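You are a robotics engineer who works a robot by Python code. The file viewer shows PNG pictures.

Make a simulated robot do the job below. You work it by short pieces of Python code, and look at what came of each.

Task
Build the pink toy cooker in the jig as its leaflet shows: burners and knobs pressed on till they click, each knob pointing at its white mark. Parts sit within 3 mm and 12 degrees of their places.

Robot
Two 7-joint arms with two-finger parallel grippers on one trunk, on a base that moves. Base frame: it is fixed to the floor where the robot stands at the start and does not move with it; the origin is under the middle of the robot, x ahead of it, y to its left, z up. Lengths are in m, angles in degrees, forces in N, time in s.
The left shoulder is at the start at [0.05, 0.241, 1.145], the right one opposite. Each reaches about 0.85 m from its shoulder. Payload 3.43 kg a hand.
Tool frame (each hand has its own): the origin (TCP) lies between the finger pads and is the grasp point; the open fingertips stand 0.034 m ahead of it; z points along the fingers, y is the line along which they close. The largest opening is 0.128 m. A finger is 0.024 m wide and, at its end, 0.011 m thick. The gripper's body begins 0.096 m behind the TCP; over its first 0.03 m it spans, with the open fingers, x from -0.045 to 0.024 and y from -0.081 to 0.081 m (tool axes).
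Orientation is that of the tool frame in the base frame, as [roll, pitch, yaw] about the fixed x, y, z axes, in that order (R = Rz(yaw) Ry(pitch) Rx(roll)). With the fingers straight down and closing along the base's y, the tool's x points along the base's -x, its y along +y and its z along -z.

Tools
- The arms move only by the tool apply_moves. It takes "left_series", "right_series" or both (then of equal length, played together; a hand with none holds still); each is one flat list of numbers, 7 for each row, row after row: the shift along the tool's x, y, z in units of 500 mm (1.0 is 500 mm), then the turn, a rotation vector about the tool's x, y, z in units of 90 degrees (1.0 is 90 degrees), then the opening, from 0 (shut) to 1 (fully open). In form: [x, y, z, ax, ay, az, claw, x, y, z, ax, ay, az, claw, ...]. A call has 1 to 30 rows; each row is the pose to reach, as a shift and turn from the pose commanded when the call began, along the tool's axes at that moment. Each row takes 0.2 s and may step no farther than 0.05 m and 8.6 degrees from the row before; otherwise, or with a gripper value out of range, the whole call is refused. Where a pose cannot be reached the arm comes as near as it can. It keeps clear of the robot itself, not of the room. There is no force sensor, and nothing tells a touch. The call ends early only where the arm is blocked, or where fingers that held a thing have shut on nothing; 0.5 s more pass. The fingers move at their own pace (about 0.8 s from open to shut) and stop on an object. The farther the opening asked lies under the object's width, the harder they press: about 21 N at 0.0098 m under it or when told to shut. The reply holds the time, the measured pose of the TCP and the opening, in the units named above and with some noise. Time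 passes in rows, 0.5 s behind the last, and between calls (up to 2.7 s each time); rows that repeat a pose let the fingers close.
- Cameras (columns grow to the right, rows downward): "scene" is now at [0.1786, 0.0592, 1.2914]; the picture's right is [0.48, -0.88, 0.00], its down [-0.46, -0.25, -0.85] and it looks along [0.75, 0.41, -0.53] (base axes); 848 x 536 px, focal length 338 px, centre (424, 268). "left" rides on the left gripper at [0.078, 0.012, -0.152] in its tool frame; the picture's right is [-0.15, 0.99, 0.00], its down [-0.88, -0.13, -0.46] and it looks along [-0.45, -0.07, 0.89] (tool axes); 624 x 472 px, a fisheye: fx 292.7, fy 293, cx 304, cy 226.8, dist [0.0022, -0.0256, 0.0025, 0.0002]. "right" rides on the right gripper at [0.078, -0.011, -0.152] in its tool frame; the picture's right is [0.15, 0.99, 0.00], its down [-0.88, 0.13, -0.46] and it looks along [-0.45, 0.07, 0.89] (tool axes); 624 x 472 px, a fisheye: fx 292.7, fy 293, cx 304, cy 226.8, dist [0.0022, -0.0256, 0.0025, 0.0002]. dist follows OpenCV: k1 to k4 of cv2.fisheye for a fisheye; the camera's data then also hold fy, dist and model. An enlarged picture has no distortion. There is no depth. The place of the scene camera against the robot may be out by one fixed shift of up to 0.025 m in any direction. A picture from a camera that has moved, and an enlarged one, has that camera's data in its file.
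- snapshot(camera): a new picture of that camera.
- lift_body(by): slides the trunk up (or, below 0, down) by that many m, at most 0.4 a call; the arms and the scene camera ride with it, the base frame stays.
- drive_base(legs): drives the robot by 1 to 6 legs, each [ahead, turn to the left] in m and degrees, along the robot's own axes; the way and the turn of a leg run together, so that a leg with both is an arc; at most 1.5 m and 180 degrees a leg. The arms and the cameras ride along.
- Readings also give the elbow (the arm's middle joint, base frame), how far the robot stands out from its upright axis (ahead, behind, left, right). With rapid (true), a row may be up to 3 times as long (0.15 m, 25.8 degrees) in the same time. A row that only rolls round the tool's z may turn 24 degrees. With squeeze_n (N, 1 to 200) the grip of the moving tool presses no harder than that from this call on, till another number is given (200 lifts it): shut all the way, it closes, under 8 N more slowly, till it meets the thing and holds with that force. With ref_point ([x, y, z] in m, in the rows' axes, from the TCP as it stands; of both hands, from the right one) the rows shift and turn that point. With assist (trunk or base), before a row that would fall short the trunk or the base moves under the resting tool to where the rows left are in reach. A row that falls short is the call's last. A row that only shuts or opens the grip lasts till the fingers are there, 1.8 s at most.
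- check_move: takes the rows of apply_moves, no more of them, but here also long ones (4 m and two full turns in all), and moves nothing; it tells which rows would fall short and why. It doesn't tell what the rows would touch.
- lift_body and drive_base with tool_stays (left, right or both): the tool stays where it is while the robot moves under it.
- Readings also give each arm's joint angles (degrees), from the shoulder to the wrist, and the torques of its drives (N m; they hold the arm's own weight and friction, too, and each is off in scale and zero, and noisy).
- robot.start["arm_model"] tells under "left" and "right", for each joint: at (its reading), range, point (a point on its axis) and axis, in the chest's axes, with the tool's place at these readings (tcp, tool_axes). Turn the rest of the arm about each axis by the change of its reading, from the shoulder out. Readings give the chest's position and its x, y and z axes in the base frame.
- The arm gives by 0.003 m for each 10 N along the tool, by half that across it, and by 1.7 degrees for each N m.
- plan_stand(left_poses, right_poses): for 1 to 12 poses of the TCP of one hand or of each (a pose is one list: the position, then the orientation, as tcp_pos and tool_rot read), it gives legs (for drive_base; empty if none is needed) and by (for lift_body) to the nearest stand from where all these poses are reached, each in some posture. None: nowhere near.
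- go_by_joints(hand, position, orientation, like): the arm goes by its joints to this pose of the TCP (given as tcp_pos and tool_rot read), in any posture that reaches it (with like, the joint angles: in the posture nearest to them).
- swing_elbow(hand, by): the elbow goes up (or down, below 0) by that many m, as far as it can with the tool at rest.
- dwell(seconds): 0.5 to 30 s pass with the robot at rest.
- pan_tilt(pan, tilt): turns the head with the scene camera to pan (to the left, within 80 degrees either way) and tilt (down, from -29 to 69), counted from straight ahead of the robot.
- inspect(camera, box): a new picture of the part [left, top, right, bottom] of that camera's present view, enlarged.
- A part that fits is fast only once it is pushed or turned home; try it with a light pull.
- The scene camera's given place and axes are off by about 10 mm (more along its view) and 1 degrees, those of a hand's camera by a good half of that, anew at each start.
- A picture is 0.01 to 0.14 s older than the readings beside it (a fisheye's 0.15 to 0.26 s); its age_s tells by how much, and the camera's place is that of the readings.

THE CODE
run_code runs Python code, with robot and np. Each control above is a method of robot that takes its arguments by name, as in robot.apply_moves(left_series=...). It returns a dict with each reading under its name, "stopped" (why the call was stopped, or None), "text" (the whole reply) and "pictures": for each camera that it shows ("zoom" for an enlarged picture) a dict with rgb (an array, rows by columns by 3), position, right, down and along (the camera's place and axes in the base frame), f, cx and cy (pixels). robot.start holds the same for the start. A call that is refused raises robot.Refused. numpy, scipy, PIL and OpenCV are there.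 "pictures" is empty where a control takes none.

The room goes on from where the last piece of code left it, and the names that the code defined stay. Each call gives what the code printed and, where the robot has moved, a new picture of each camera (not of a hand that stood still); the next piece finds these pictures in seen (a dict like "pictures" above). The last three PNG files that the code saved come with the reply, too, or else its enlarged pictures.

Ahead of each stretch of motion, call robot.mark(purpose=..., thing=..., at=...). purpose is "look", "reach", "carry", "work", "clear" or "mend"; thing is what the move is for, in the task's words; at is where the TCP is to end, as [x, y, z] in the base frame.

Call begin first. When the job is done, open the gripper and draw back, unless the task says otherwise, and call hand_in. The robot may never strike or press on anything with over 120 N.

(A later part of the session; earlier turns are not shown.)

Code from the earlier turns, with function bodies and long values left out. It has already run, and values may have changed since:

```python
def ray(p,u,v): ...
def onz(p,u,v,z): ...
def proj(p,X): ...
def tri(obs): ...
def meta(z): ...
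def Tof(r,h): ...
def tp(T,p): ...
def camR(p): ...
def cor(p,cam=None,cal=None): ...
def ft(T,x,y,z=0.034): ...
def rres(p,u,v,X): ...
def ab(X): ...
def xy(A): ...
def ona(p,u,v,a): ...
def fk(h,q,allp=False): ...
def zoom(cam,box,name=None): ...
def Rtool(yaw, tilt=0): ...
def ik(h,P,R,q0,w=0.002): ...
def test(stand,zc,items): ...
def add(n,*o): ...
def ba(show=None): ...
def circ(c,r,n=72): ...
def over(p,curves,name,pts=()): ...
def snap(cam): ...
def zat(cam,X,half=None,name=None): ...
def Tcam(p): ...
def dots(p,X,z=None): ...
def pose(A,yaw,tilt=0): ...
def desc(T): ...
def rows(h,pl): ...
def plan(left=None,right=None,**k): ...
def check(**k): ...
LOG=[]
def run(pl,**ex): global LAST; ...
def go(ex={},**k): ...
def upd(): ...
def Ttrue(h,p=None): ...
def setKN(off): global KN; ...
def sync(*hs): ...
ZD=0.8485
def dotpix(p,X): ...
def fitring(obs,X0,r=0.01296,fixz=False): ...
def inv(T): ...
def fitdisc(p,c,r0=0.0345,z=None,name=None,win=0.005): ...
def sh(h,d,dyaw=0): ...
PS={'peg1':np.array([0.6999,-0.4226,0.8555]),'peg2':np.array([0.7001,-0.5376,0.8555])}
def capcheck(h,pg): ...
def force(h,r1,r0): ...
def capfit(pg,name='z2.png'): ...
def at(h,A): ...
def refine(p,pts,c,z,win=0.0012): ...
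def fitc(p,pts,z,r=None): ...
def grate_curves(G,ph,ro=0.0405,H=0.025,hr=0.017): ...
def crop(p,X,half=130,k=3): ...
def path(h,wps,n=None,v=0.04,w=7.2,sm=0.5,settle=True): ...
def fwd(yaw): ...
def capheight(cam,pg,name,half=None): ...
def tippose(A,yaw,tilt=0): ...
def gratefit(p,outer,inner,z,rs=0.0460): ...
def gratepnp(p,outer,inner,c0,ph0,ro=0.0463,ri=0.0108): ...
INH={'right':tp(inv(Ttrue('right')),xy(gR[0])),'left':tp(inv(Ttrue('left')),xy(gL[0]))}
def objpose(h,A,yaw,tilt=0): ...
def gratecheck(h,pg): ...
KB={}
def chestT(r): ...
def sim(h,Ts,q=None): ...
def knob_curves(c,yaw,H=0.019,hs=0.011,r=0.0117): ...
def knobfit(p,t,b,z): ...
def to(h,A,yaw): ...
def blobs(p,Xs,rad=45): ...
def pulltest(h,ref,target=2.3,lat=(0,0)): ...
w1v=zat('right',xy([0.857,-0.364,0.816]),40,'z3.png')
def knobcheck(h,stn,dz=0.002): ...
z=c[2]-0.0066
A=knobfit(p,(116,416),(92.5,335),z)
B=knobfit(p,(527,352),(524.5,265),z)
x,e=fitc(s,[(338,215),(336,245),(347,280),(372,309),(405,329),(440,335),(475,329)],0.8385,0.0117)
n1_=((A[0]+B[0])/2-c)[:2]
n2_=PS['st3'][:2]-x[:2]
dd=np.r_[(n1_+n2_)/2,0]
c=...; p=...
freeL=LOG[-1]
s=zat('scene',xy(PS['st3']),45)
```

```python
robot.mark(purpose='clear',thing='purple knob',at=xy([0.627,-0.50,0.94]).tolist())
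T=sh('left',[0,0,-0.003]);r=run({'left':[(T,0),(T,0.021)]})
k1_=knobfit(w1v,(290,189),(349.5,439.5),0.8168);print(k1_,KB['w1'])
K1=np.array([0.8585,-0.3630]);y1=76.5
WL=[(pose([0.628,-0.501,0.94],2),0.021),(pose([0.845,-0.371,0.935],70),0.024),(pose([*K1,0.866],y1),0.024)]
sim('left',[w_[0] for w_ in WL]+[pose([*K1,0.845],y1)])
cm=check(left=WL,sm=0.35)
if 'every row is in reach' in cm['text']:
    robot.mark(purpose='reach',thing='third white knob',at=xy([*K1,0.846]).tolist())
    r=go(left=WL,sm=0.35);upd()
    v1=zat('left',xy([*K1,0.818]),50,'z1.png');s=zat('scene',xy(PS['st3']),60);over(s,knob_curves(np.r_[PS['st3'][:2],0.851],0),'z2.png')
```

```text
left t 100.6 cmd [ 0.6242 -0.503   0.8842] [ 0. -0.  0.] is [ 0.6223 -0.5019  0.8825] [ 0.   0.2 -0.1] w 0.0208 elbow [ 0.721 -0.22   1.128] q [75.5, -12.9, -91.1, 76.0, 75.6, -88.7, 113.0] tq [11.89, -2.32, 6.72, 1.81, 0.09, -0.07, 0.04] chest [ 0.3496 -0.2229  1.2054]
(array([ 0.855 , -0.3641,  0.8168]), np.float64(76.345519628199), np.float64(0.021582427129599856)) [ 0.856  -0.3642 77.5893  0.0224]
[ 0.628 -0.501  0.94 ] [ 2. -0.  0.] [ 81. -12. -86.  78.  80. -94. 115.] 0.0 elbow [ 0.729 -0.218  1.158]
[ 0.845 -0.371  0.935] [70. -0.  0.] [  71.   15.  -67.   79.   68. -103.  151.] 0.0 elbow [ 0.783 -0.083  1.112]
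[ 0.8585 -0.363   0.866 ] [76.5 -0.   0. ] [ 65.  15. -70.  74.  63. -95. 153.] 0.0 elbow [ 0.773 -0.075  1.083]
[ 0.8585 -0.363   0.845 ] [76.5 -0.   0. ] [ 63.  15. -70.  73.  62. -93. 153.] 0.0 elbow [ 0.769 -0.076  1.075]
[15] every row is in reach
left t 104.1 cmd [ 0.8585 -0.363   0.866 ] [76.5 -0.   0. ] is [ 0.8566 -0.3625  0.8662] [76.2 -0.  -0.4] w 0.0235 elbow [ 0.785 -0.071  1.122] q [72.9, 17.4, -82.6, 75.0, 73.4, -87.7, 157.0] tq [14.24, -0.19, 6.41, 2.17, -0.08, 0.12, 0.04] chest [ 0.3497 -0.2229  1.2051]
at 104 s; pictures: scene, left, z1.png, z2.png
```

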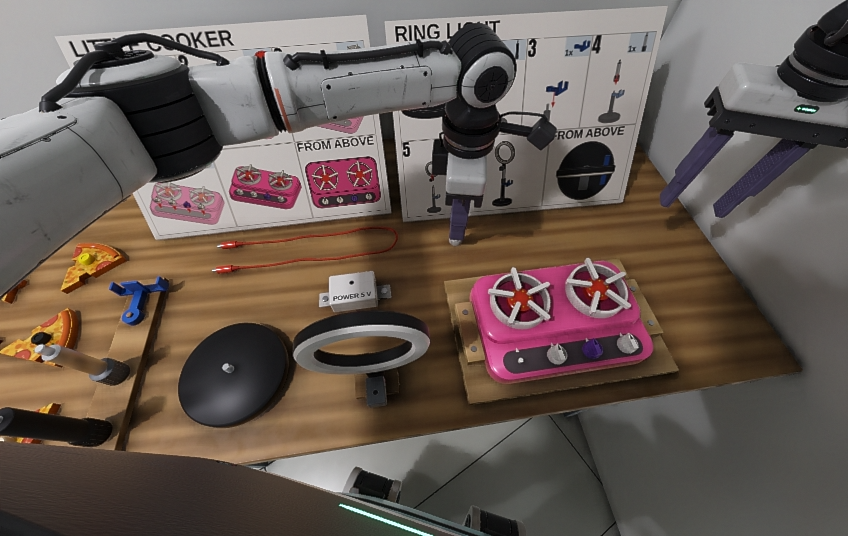

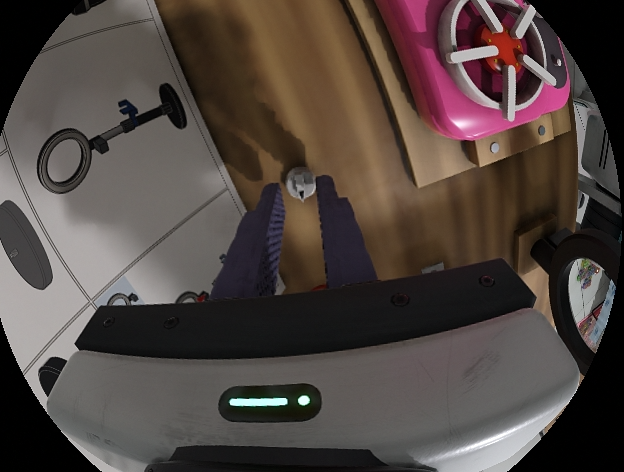

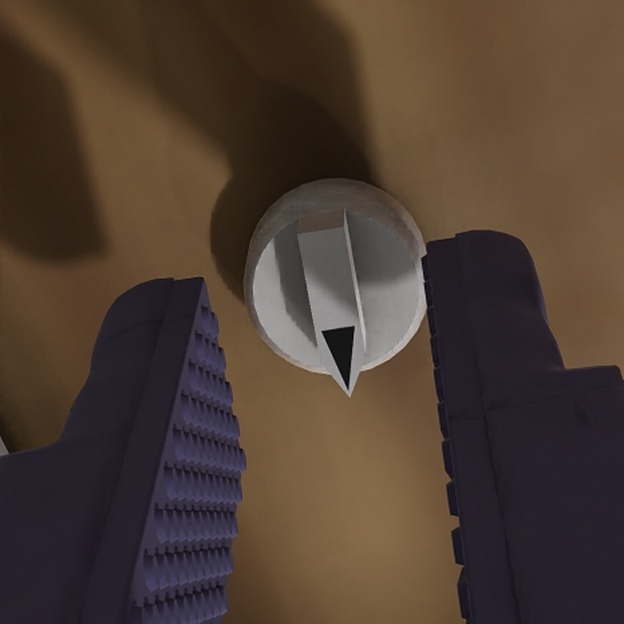

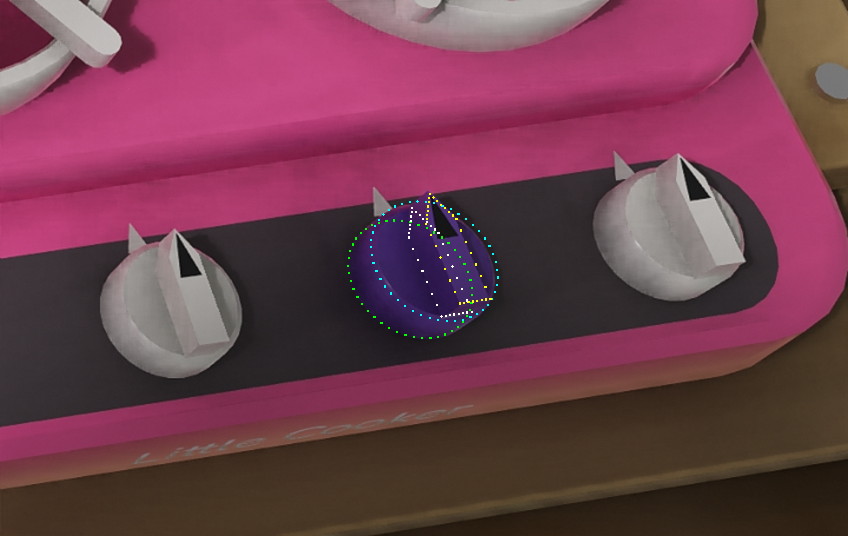

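```python
kL=knobfit(v1,(350,398),(321.5,230.5),0.8195);print(kL,desc(Ttrue('left')))
TLg=to('left',[*kL[0][:2],0.8468],76.3)
pl=plan(left=[(TLg,0.02)],n=3);pl['left'].append((TLg,0.0))
r=run(pl);upd();print(desc(Ttrue('left')))
INH['left']=tp(inv(Ttrue('left')),xy(kL[0]));print(INH['left']);p=zat('left',xy(kL[0]),40);over(p,knob_curves(kL[0],76.3),'z1.png')
```

```text
(array([ 0.8555, -0.3631,  0.8195]), np.float64(76.35876159553446), np.float64(0.02158885399761318)) (array([ 0.8552, -0.3632,  0.8663]), array([76.4, -0.1, -0.4]))
left t 105.7 cmd [ 0.8588 -0.3629  0.8465] [76.4 -0.   0. ] is [ 0.8575 -0.3628  0.8445] [76.2  0.1 -0.4] w 0.0047 elbow [ 0.782 -0.072  1.113] q [71.7, 16.9, -84.3, 73.2, 72.8, -85.1, 156.3] tq [14.21, -1.05, 6.31, 2.14, 0.01, 0.03, 0.06] chest [ 0.3497 -0.2229  1.2056]
(array([ 0.8574, -0.3638,  0.8457]), array([76.3,  0. , -0.4]))
[-0.0002  0.0022  0.0262]
at 106 s; pictures: scene, left, z1.png
```

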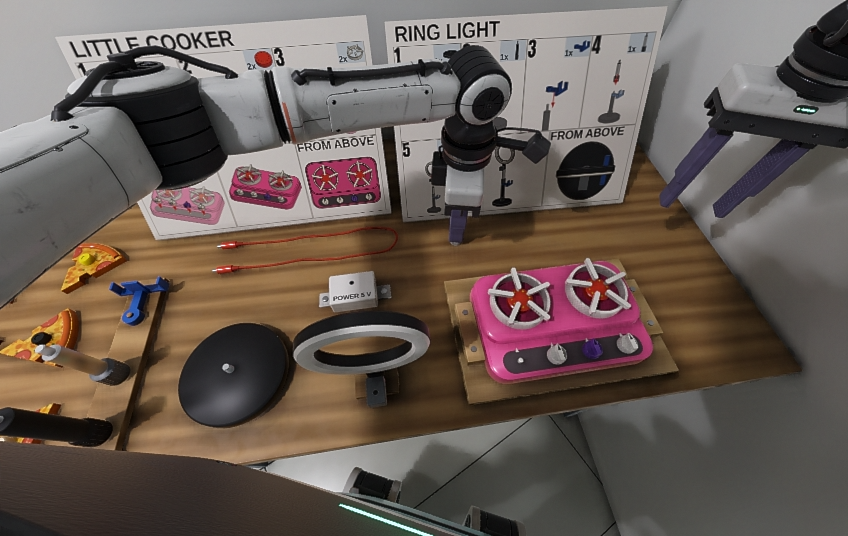

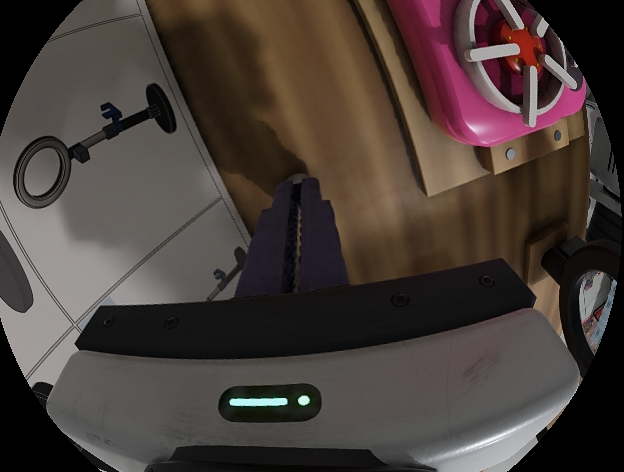

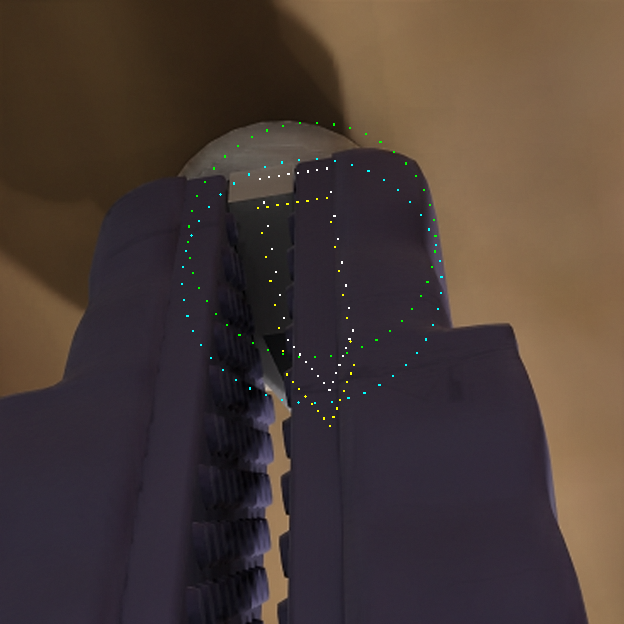

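```python
INH['left']=np.array([0.0005,-0.0004,0.0265])
hov=objpose('left',[0.6237,-0.4027,0.8685],0)
WL=[(pose([0.856,-0.364,0.89],74),0),(pose([0.835,-0.37,0.947],60),0),(pose([0.636,-0.402,0.945],5),0),(pose([0.6242,-0.4023,0.915],0),0),(hov,0)]
cm=check(left=WL,sm=0.4)
robot.mark(purpose='carry',thing='third white knob',at=xy([*PS['st1'][:2],0.882]).tolist())
pl=plan(left=WL,sm=0.4);pl['left']+=[pl['left'][-1]]*2
r=run(pl);upd();freeL=LOG[-1]
p,s,c=knobcheck('left','st1',0.004)
p2=zat('left',xy(c-[0,0,0.015]),32);over(p2,knob_curves(c,0),'z3.png')
```

```text
[14] every row is in reach
left t 109.0 cmd [ 0.6242 -0.4023  0.895 ] [ 0. -0.  0.] is [ 0.6217 -0.4012  0.8928] [0.1 0.3 0.2] w 0.0046 elbow [ 0.768 -0.139  1.126] q [75.3, 4.2, -90.8, 103.7, 75.2, -91.9, 123.3] tq [11.08, -1.14, 6.98, 1.97, 0.04, -0.01, 0.04] chest [ 0.3497 -0.2229  1.2048]
true [ 0.622  -0.401   0.8936] [0.1 0.3 0.1] knob top [ 0.6216 -0.4014  0.8671]
at 109 s; pictures: scene, left, z1.png, z2.png, z3.png
```

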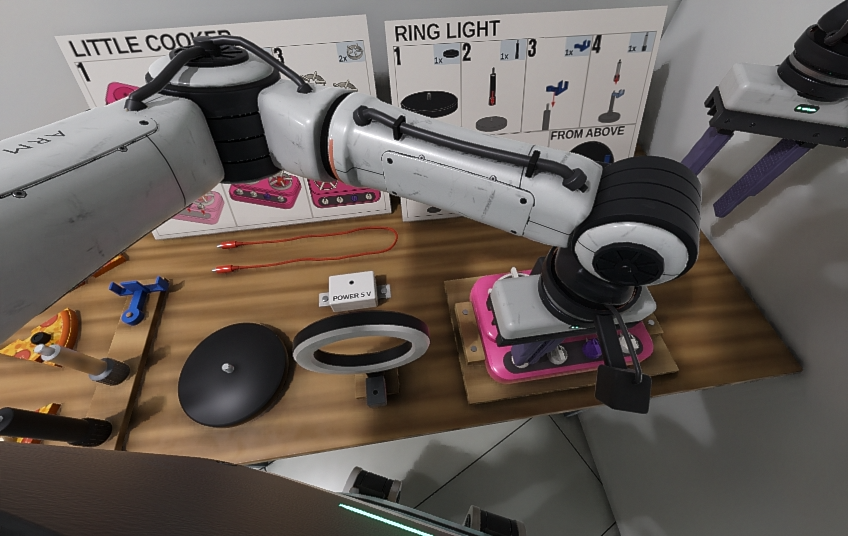

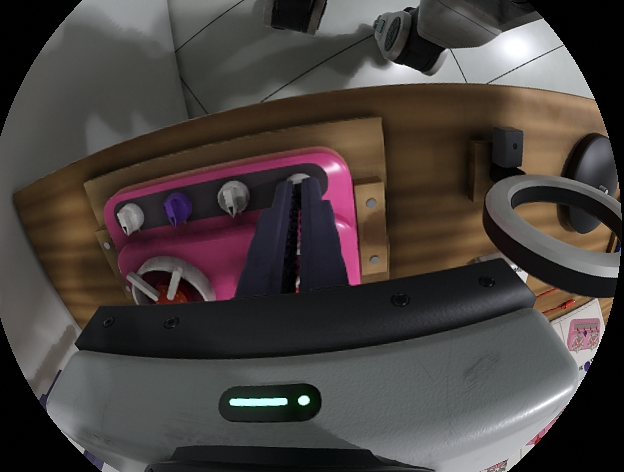

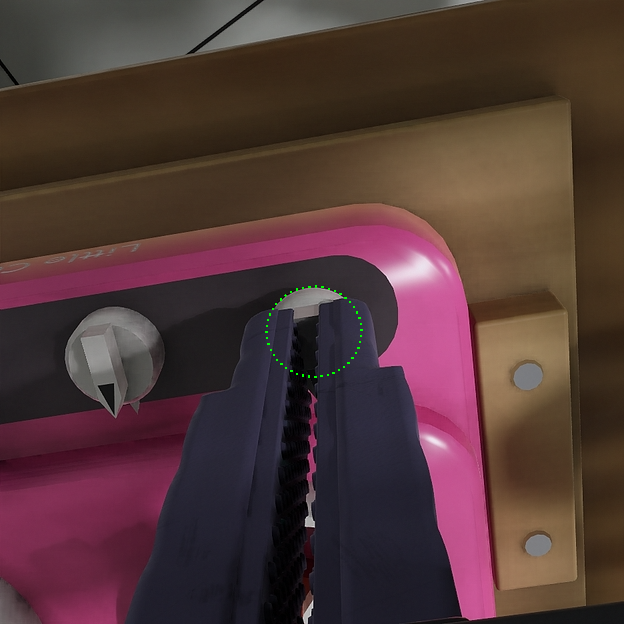

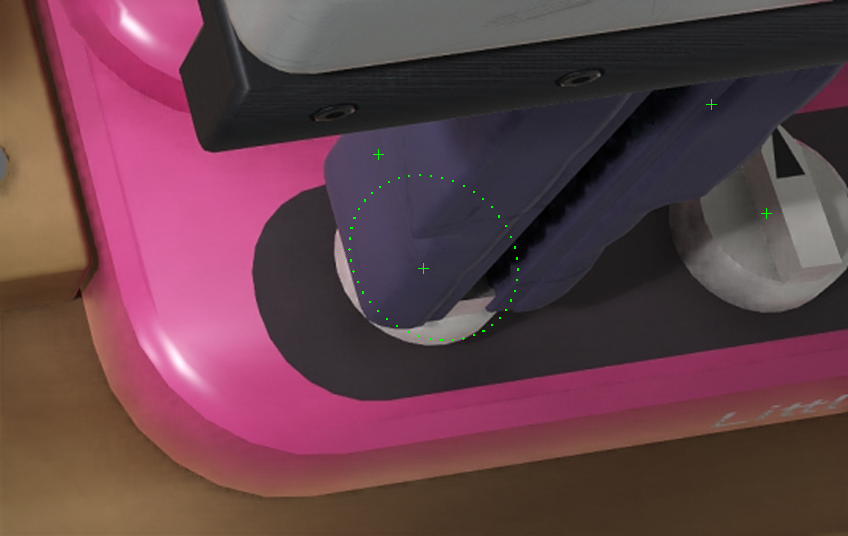

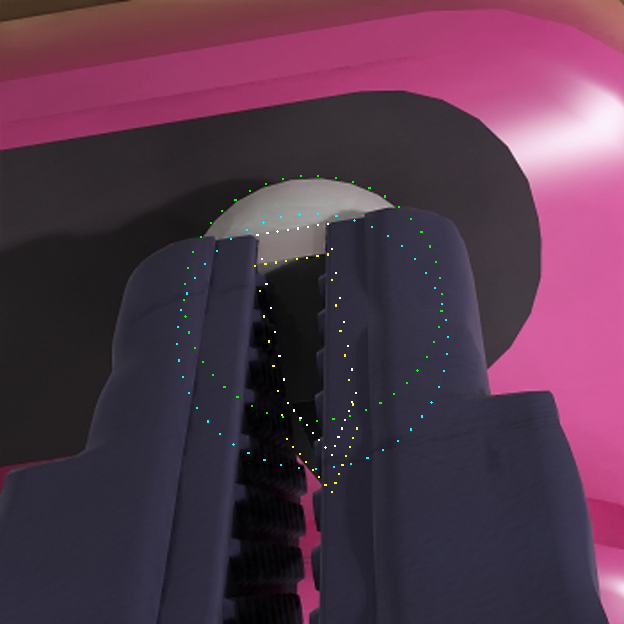

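```python
for z in (0.854,0.856,0.858):
    A=knobfit(p,(115.5,419),(92.5,337),z)
    x,e=fitc(s,[(336,235),(335,262),(345,295),(370,324),(400,341),(435,346),(470,337),(495,320)],c[2]-0.019-(z-0.851),0.0117)
    print(z,A[2],'hand need',(A[0]+[0,0.05,0]-c)[:2],'scene need',PS['st1'][:2]-x[:2],e)
r=run({'left':[(sh('left',[0.0003,-0.0013,-z]),0) for z in (0.0015,0.002,0.002)]});upd();freeL=LOG[-1]
p,s,c=knobcheck('left','st1',0.005)
```

```text
0.854 0.02193154451860466 hand need [ 0.0016 -0.0023] scene need [ 0.0009 -0.0026] [ 0.1  0.1  0.2  0.  -0.1 -0.2 -0.1  0.5]
0.856 0.0217058619024627 hand need [ 0.0008 -0.0016] scene need [ 0.0005 -0.002 ] [ 0.2  0.1  0.2 -0.  -0.1 -0.2 -0.1  0.6]
0.858 0.02148017928632052 hand need [ 0.0001 -0.001 ] scene need [ 0.     -0.0014] [ 0.2  0.1  0.2 -0.  -0.1 -0.2 -0.   0.6]
left t 109.7 cmd [ 0.6245 -0.4036  0.893 ] [ 0. -0.  0.] is [ 0.6232 -0.4042  0.8918] [0.1 0.3 0.2] w 0.0046 elbow [ 0.768 -0.141  1.124] q [75.2, 4.0, -90.9, 103.1, 75.0, -91.7, 123.0] tq [10.6, -1.84, 6.76, 2.0, 0.02, 0.04, 0.06] chest [ 0.3497 -0.2229  1.2048]
true [ 0.6234 -0.4027  0.891 ] [0.2 0.3 0.1] knob top [ 0.623  -0.403   0.8645]
at 110 s; pictures: scene, z1.png, z2.png
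```

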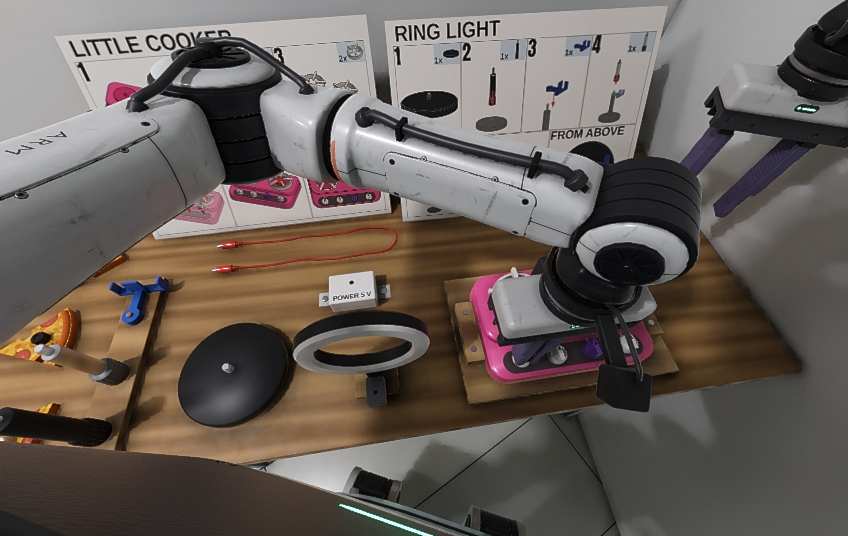

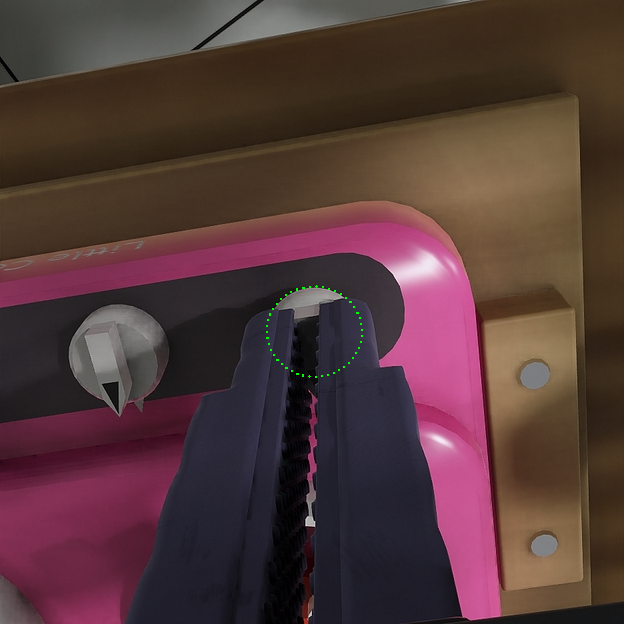

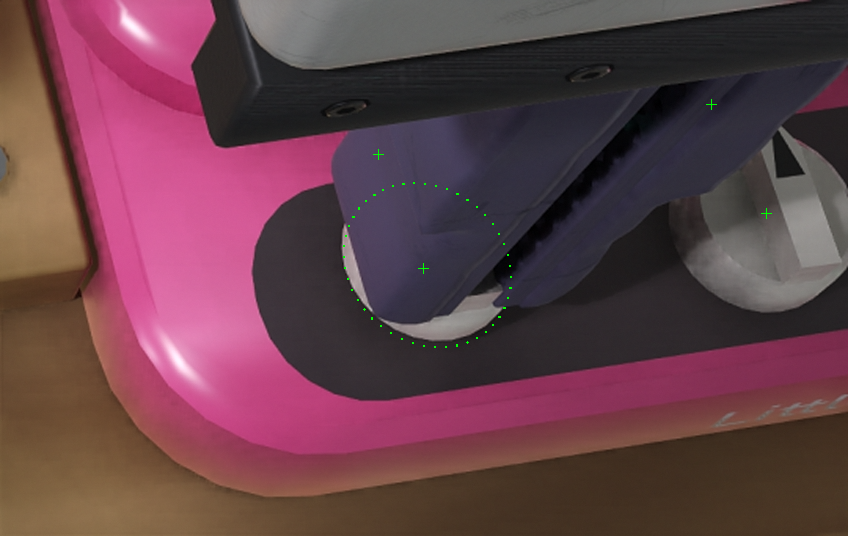

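```python
z=0.855
A=knobfit(p,(120.5,418),(97,335),z)
x,e=fitc(s,[(343,235),(342,258),(352,290),(377,319),(406,336),(440,341),(475,332)],c[2]-0.019-(z-0.851),0.0117)
n1_=(A[0]+[0,0.05,0]-c)[:2];n2_=PS['st1'][:2]-x[:2];print(n1_,n2_,e)
nd=(n1_+n2_)/2
robot.mark(purpose='work',thing='third white knob',at=xy([*PS['st1'][:2],0.882]).tolist())
r=run({'left':[(sh('left',[*nd,-z]),0) for z in (0.001,0.0035,0.006)]});upd()
print(force('left',LOG[-1],freeL))
p,s,c=knobcheck('left','st1',0.004)
```

```text
[0.0002 0.0001] [-0.0006 -0.0004] [-0.1  0.   0.1 -0.   0.  -0.1  0. ]
left t 110.6 cmd [ 0.6243 -0.4038  0.887 ] [ 0. -0.  0.] is [ 0.6216 -0.4024  0.884 ] [0.1 0.2 0.2] w 0.0046 elbow [ 0.766 -0.143  1.124] q [74.6, 3.9, -91.5, 102.8, 74.4, -91.2, 122.8] tq [11.29, -0.51, 7.09, 1.21, -0.36, 0.0, -0.01] chest [ 0.3496 -0.2229  1.2048]
[ 1.8 -0.7  0.1]
true [ 0.6226 -0.4035  0.886 ] [0.1 0.2 0.2] knob top [ 0.6222 -0.4038  0.8595]
at 111 s; pictures: scene, left, z1.png, z2.png
```

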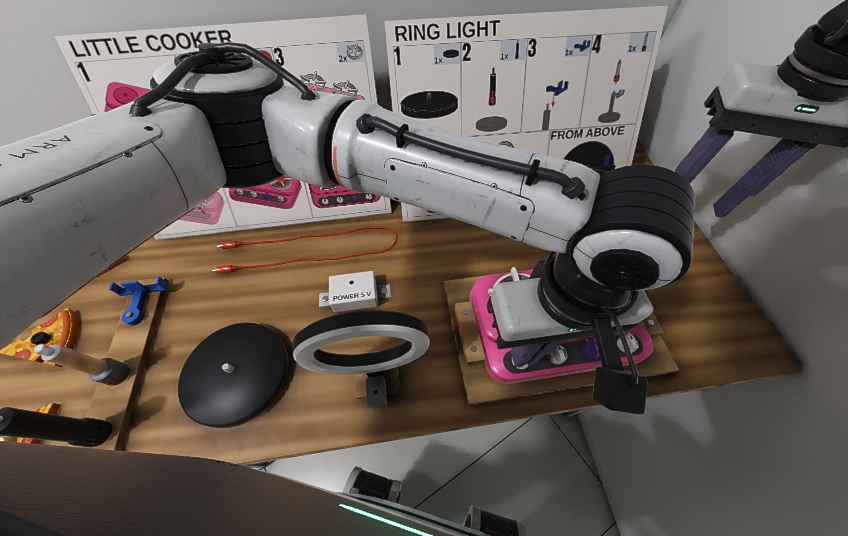

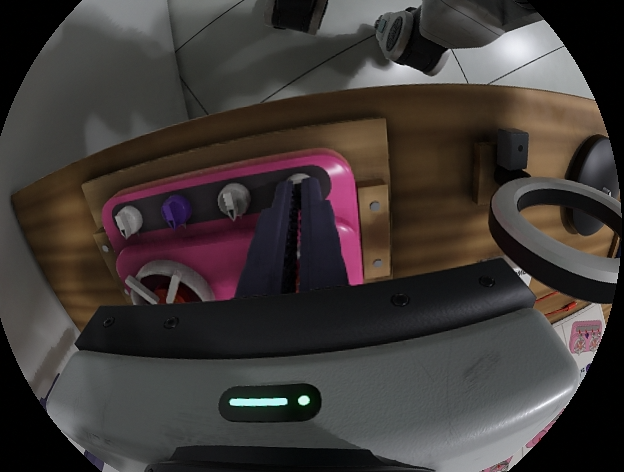

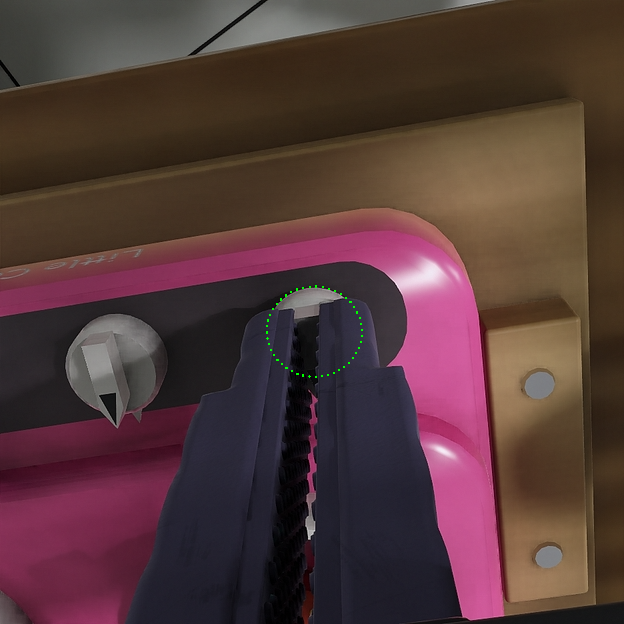

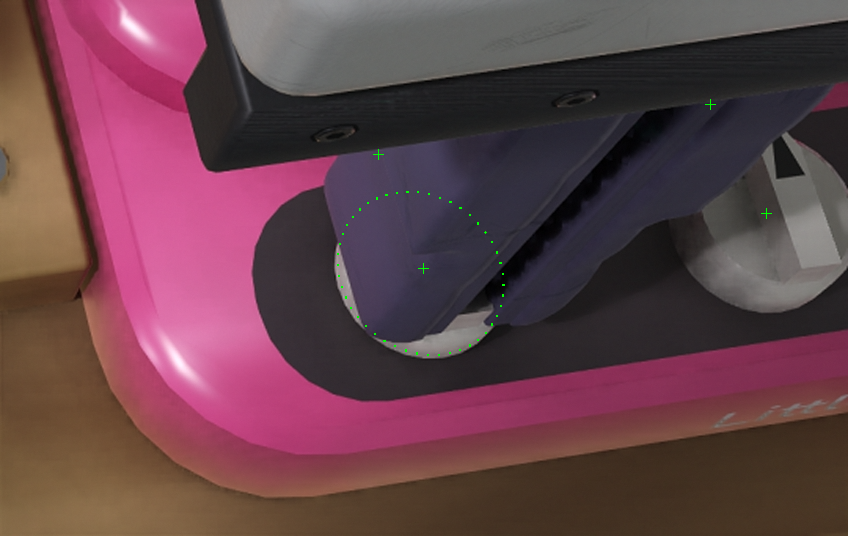

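```python
r=run({'left':[(sh('left',[-0.0003,0,-z]),0) for z in (0.004,0.0085,0.0118)]});upd()
print(force('left',LOG[-1],freeL),desc(Ttrue('left')));s=zat('scene',xy(PS['st1']),45);over(s,knob_curves(np.r_[PS['st1'][:2],0.851],0)[:1],'z1.png')
pulltest('left',freeL,target=2.5)
s=zat('scene',xy(PS['st1']),45);over(s,knob_curves(np.r_[PS['st1'][:2],0.851],0)[:1],'z2.png')
```

```text
left t 111.4 cmd [ 0.624  -0.4038  0.8752] [ 0. -0.  0.] is [ 0.6215 -0.4022  0.8834] [-0.1  0.1  0.1] w 0.0046 elbow [ 0.766 -0.139  1.119] q [74.2, 4.0, -91.6, 102.5, 74.1, -91.0, 122.5] tq [5.86, -0.52, 0.19, -1.1, -1.34, 0.93, -0.02] chest [ 0.348  -0.2198  1.2056]
[  2.7  -6.1 -25.8] (array([ 0.6219, -0.4032,  0.8835]), array([0.2, 0.1, 0.1]))
left t 112.2 cmd [ 0.624  -0.4038  0.8843] [ 0. -0.  0.] is [ 0.6216 -0.4023  0.8834] [0.1 0.1 0.1] w 0.0046 elbow [ 0.766 -0.139  1.119] q [74.3, 4.0, -91.5, 102.8, 74.2, -91.2, 122.7] tq [11.07, -0.49, 6.59, 1.22, -0.81, -0.07, 0.04] chest [ 0.3499 -0.2217  1.2044]
[ 3.  -1.3 -1.6] dz 0.05
left t 112.9 cmd [ 0.624  -0.4038  0.8859] [ 0. -0.  0.] is [ 0.6216 -0.4022  0.8834] [0.1 0.1 0.1] w 0.0046 elbow [ 0.766 -0.139  1.119] q [74.3, 4.0, -91.5, 102.8, 74.1, -91.2, 122.7] tq [12.64, -0.53, 7.94, 1.62, -0.57, -0.4, 0.05] chest [ 0.35   -0.2218  1.2046]
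pull [3.1 0.3 4.2] dz 0.03
at 113 s; pictures: scene, z1.png, z2.png
```

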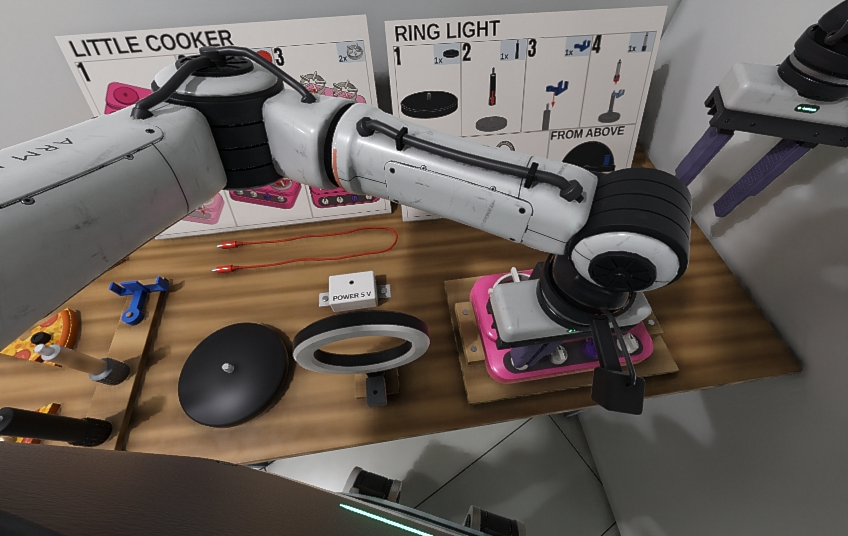

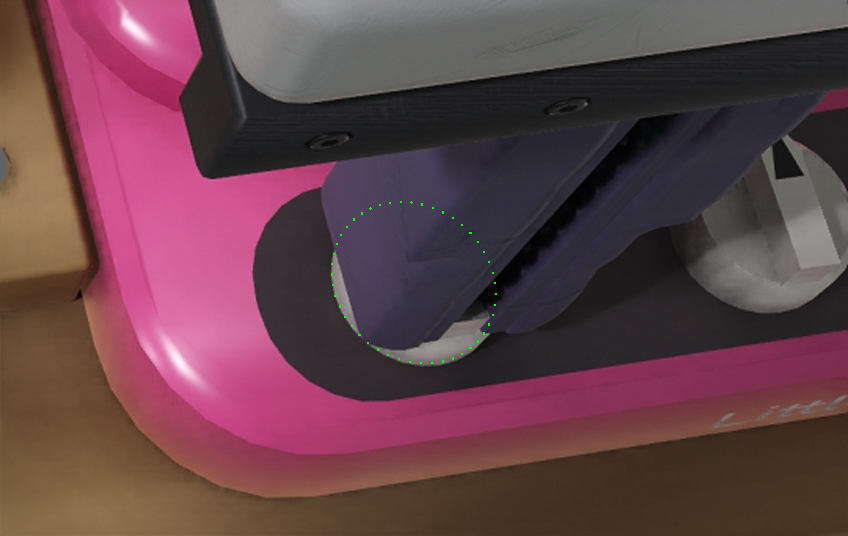

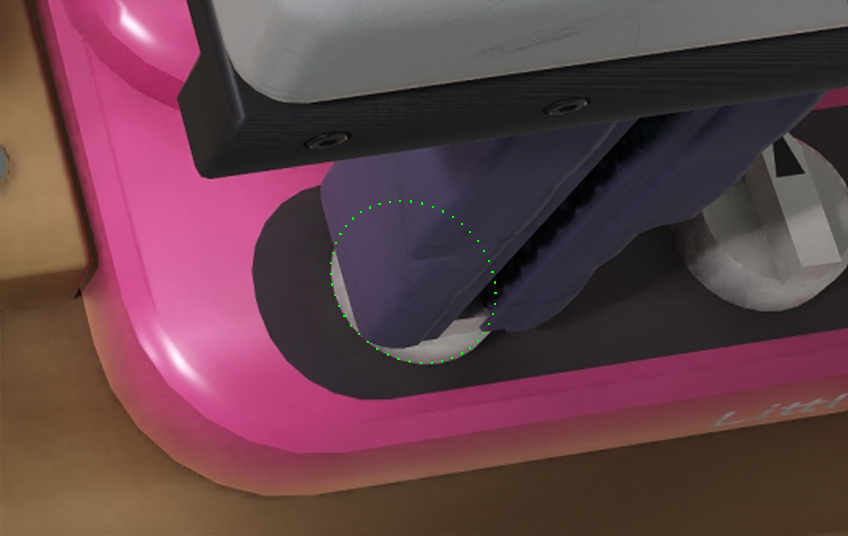

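```python
robot.mark(purpose='clear',thing='third white knob',at=xy([0.80,-0.15,0.99]).tolist())
T=sh('left',[0,0,-0.003]);r=run({'left':[(T,0),(T,0.021)]})
WL=[(pose([0.627,-0.404,0.95],0),0.021),(pose([0.775,-0.365,0.985],0),0.06),(pose([0.80,-0.15,0.99],0),0.128)]
r=go(left=WL,sm=0.4);upd()
f1=zoom('scene',[470,250,660,385]);
cur=[]
for i in (1,2,3,4): cur+=[knob_curves(np.r_[PS['st%d'%i][:2],0.851],0)[k] for k in (0,2)]
for g_ in ('peg1','peg2'): cur+=[grate_curves(np.r_[PS[g_][:2],0.8685],0,0.0405,0.023,0.018)[k] for k in (0,2)]
over(f1,cur,'z1.png')
for pg,nm in (('peg1','z2.png'),('peg2','z3.png')):
    s=zat('scene',xy(PS[pg]),55);X=xy([*PS[pg][:2],0.8608]);px=dotpix(s,X);b_=fitring([(s,px)],X,fixz=True);print(pg,ab(b_[0])-ab(X),b_[1:])
    over(s,[circ([*PS[pg][:2],0.8608],0.01296,13),circ([*PS[pg][:2],ZD],0.018)],nm)
```

```text
left t 113.6 cmd [ 0.624  -0.4038  0.8829] [ 0. -0.  0.] is [ 0.6229 -0.4021  0.882 ] [-0.4 -0.1  0.2] w 0.021 elbow [ 0.768 -0.14   1.122] q [74.8, 4.1, -92.2, 102.6, 74.5, -90.3, 122.1] tq [11.13, -1.6, 5.96, 1.8, -0.07, 0.13, 0.05] chest [ 0.3495 -0.2219  1.2049]
left t 116.5 cmd [ 0.8  -0.15  0.99] [ 0. -0.  0.] is [ 0.7978 -0.1495  0.9887] [-0.3  0.1 -0.1] w 0.1272 elbow [0.754 0.147 1.185] q [80.9, 59.7, -75.4, 121.9, 89.5, -98.1, 85.2] tq [9.42, 0.25, 6.11, 0.33, 0.03, -0.08, 0.09] chest [ 0.3485 -0.2224  1.2044]
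peg1 [ 0.0002 -0.      0.    ] (np.float64(0.14), 7)
peg2 [0.0003 0.0001 0.    ] (np.float64(0.01), 6)
at 117 s; pictures: scene, left, z1.png, z2.png, z3.png
```

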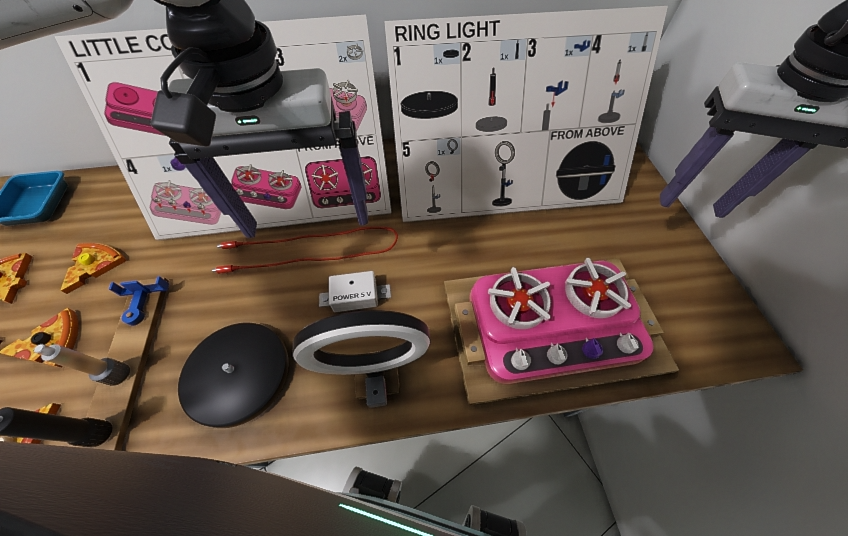

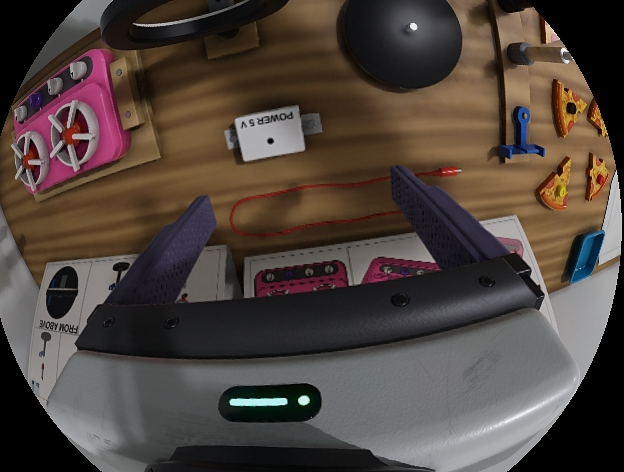

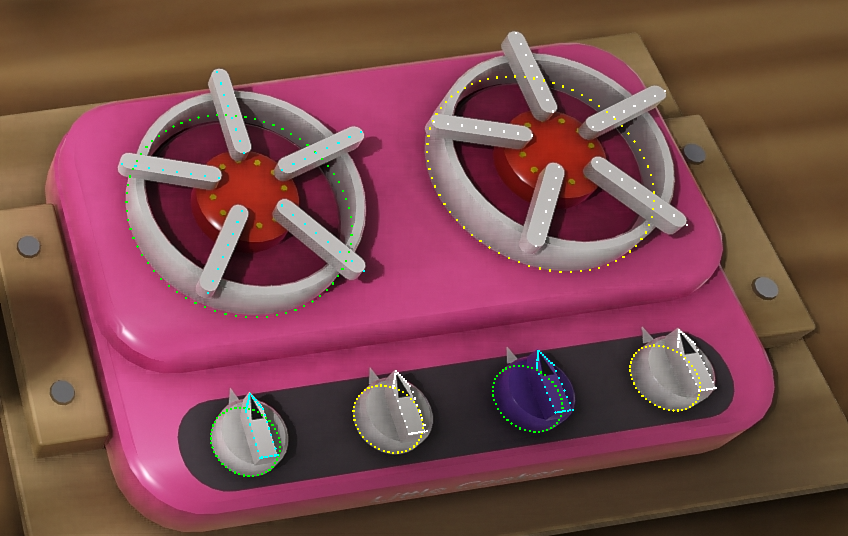

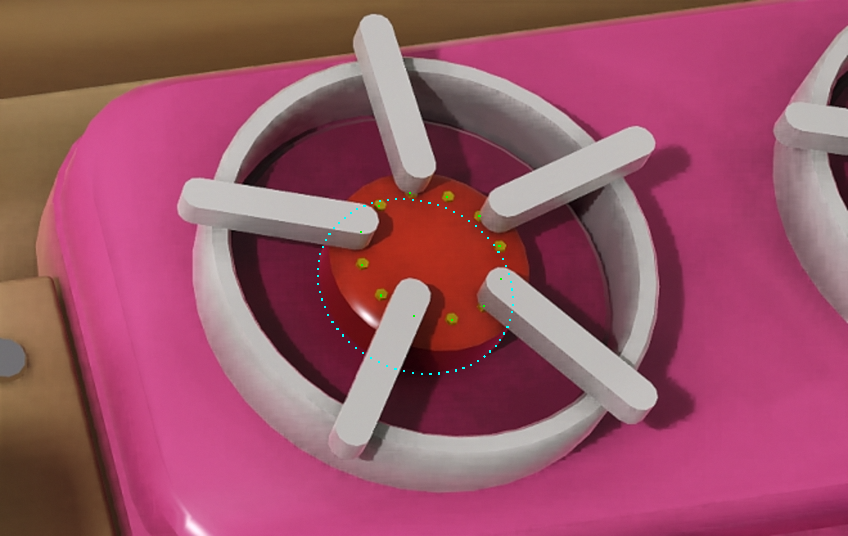

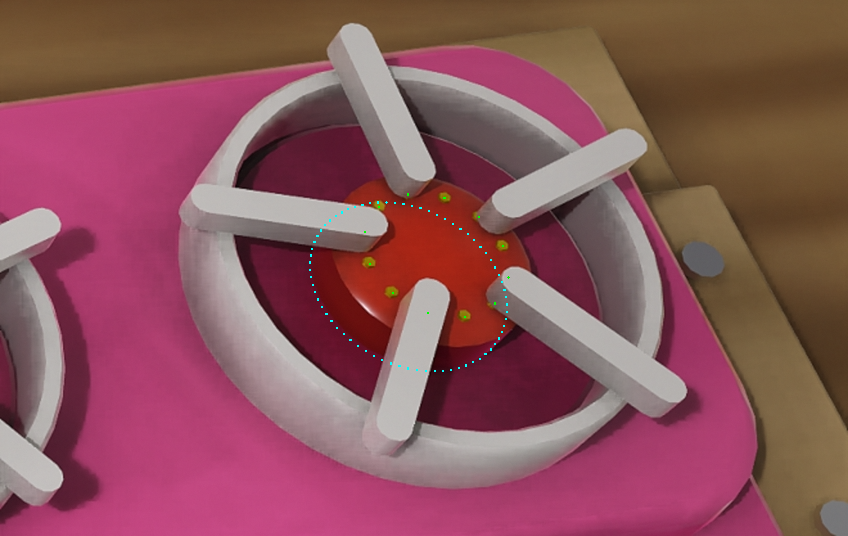

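Request:
hand_in()

```text
Handed in.
```

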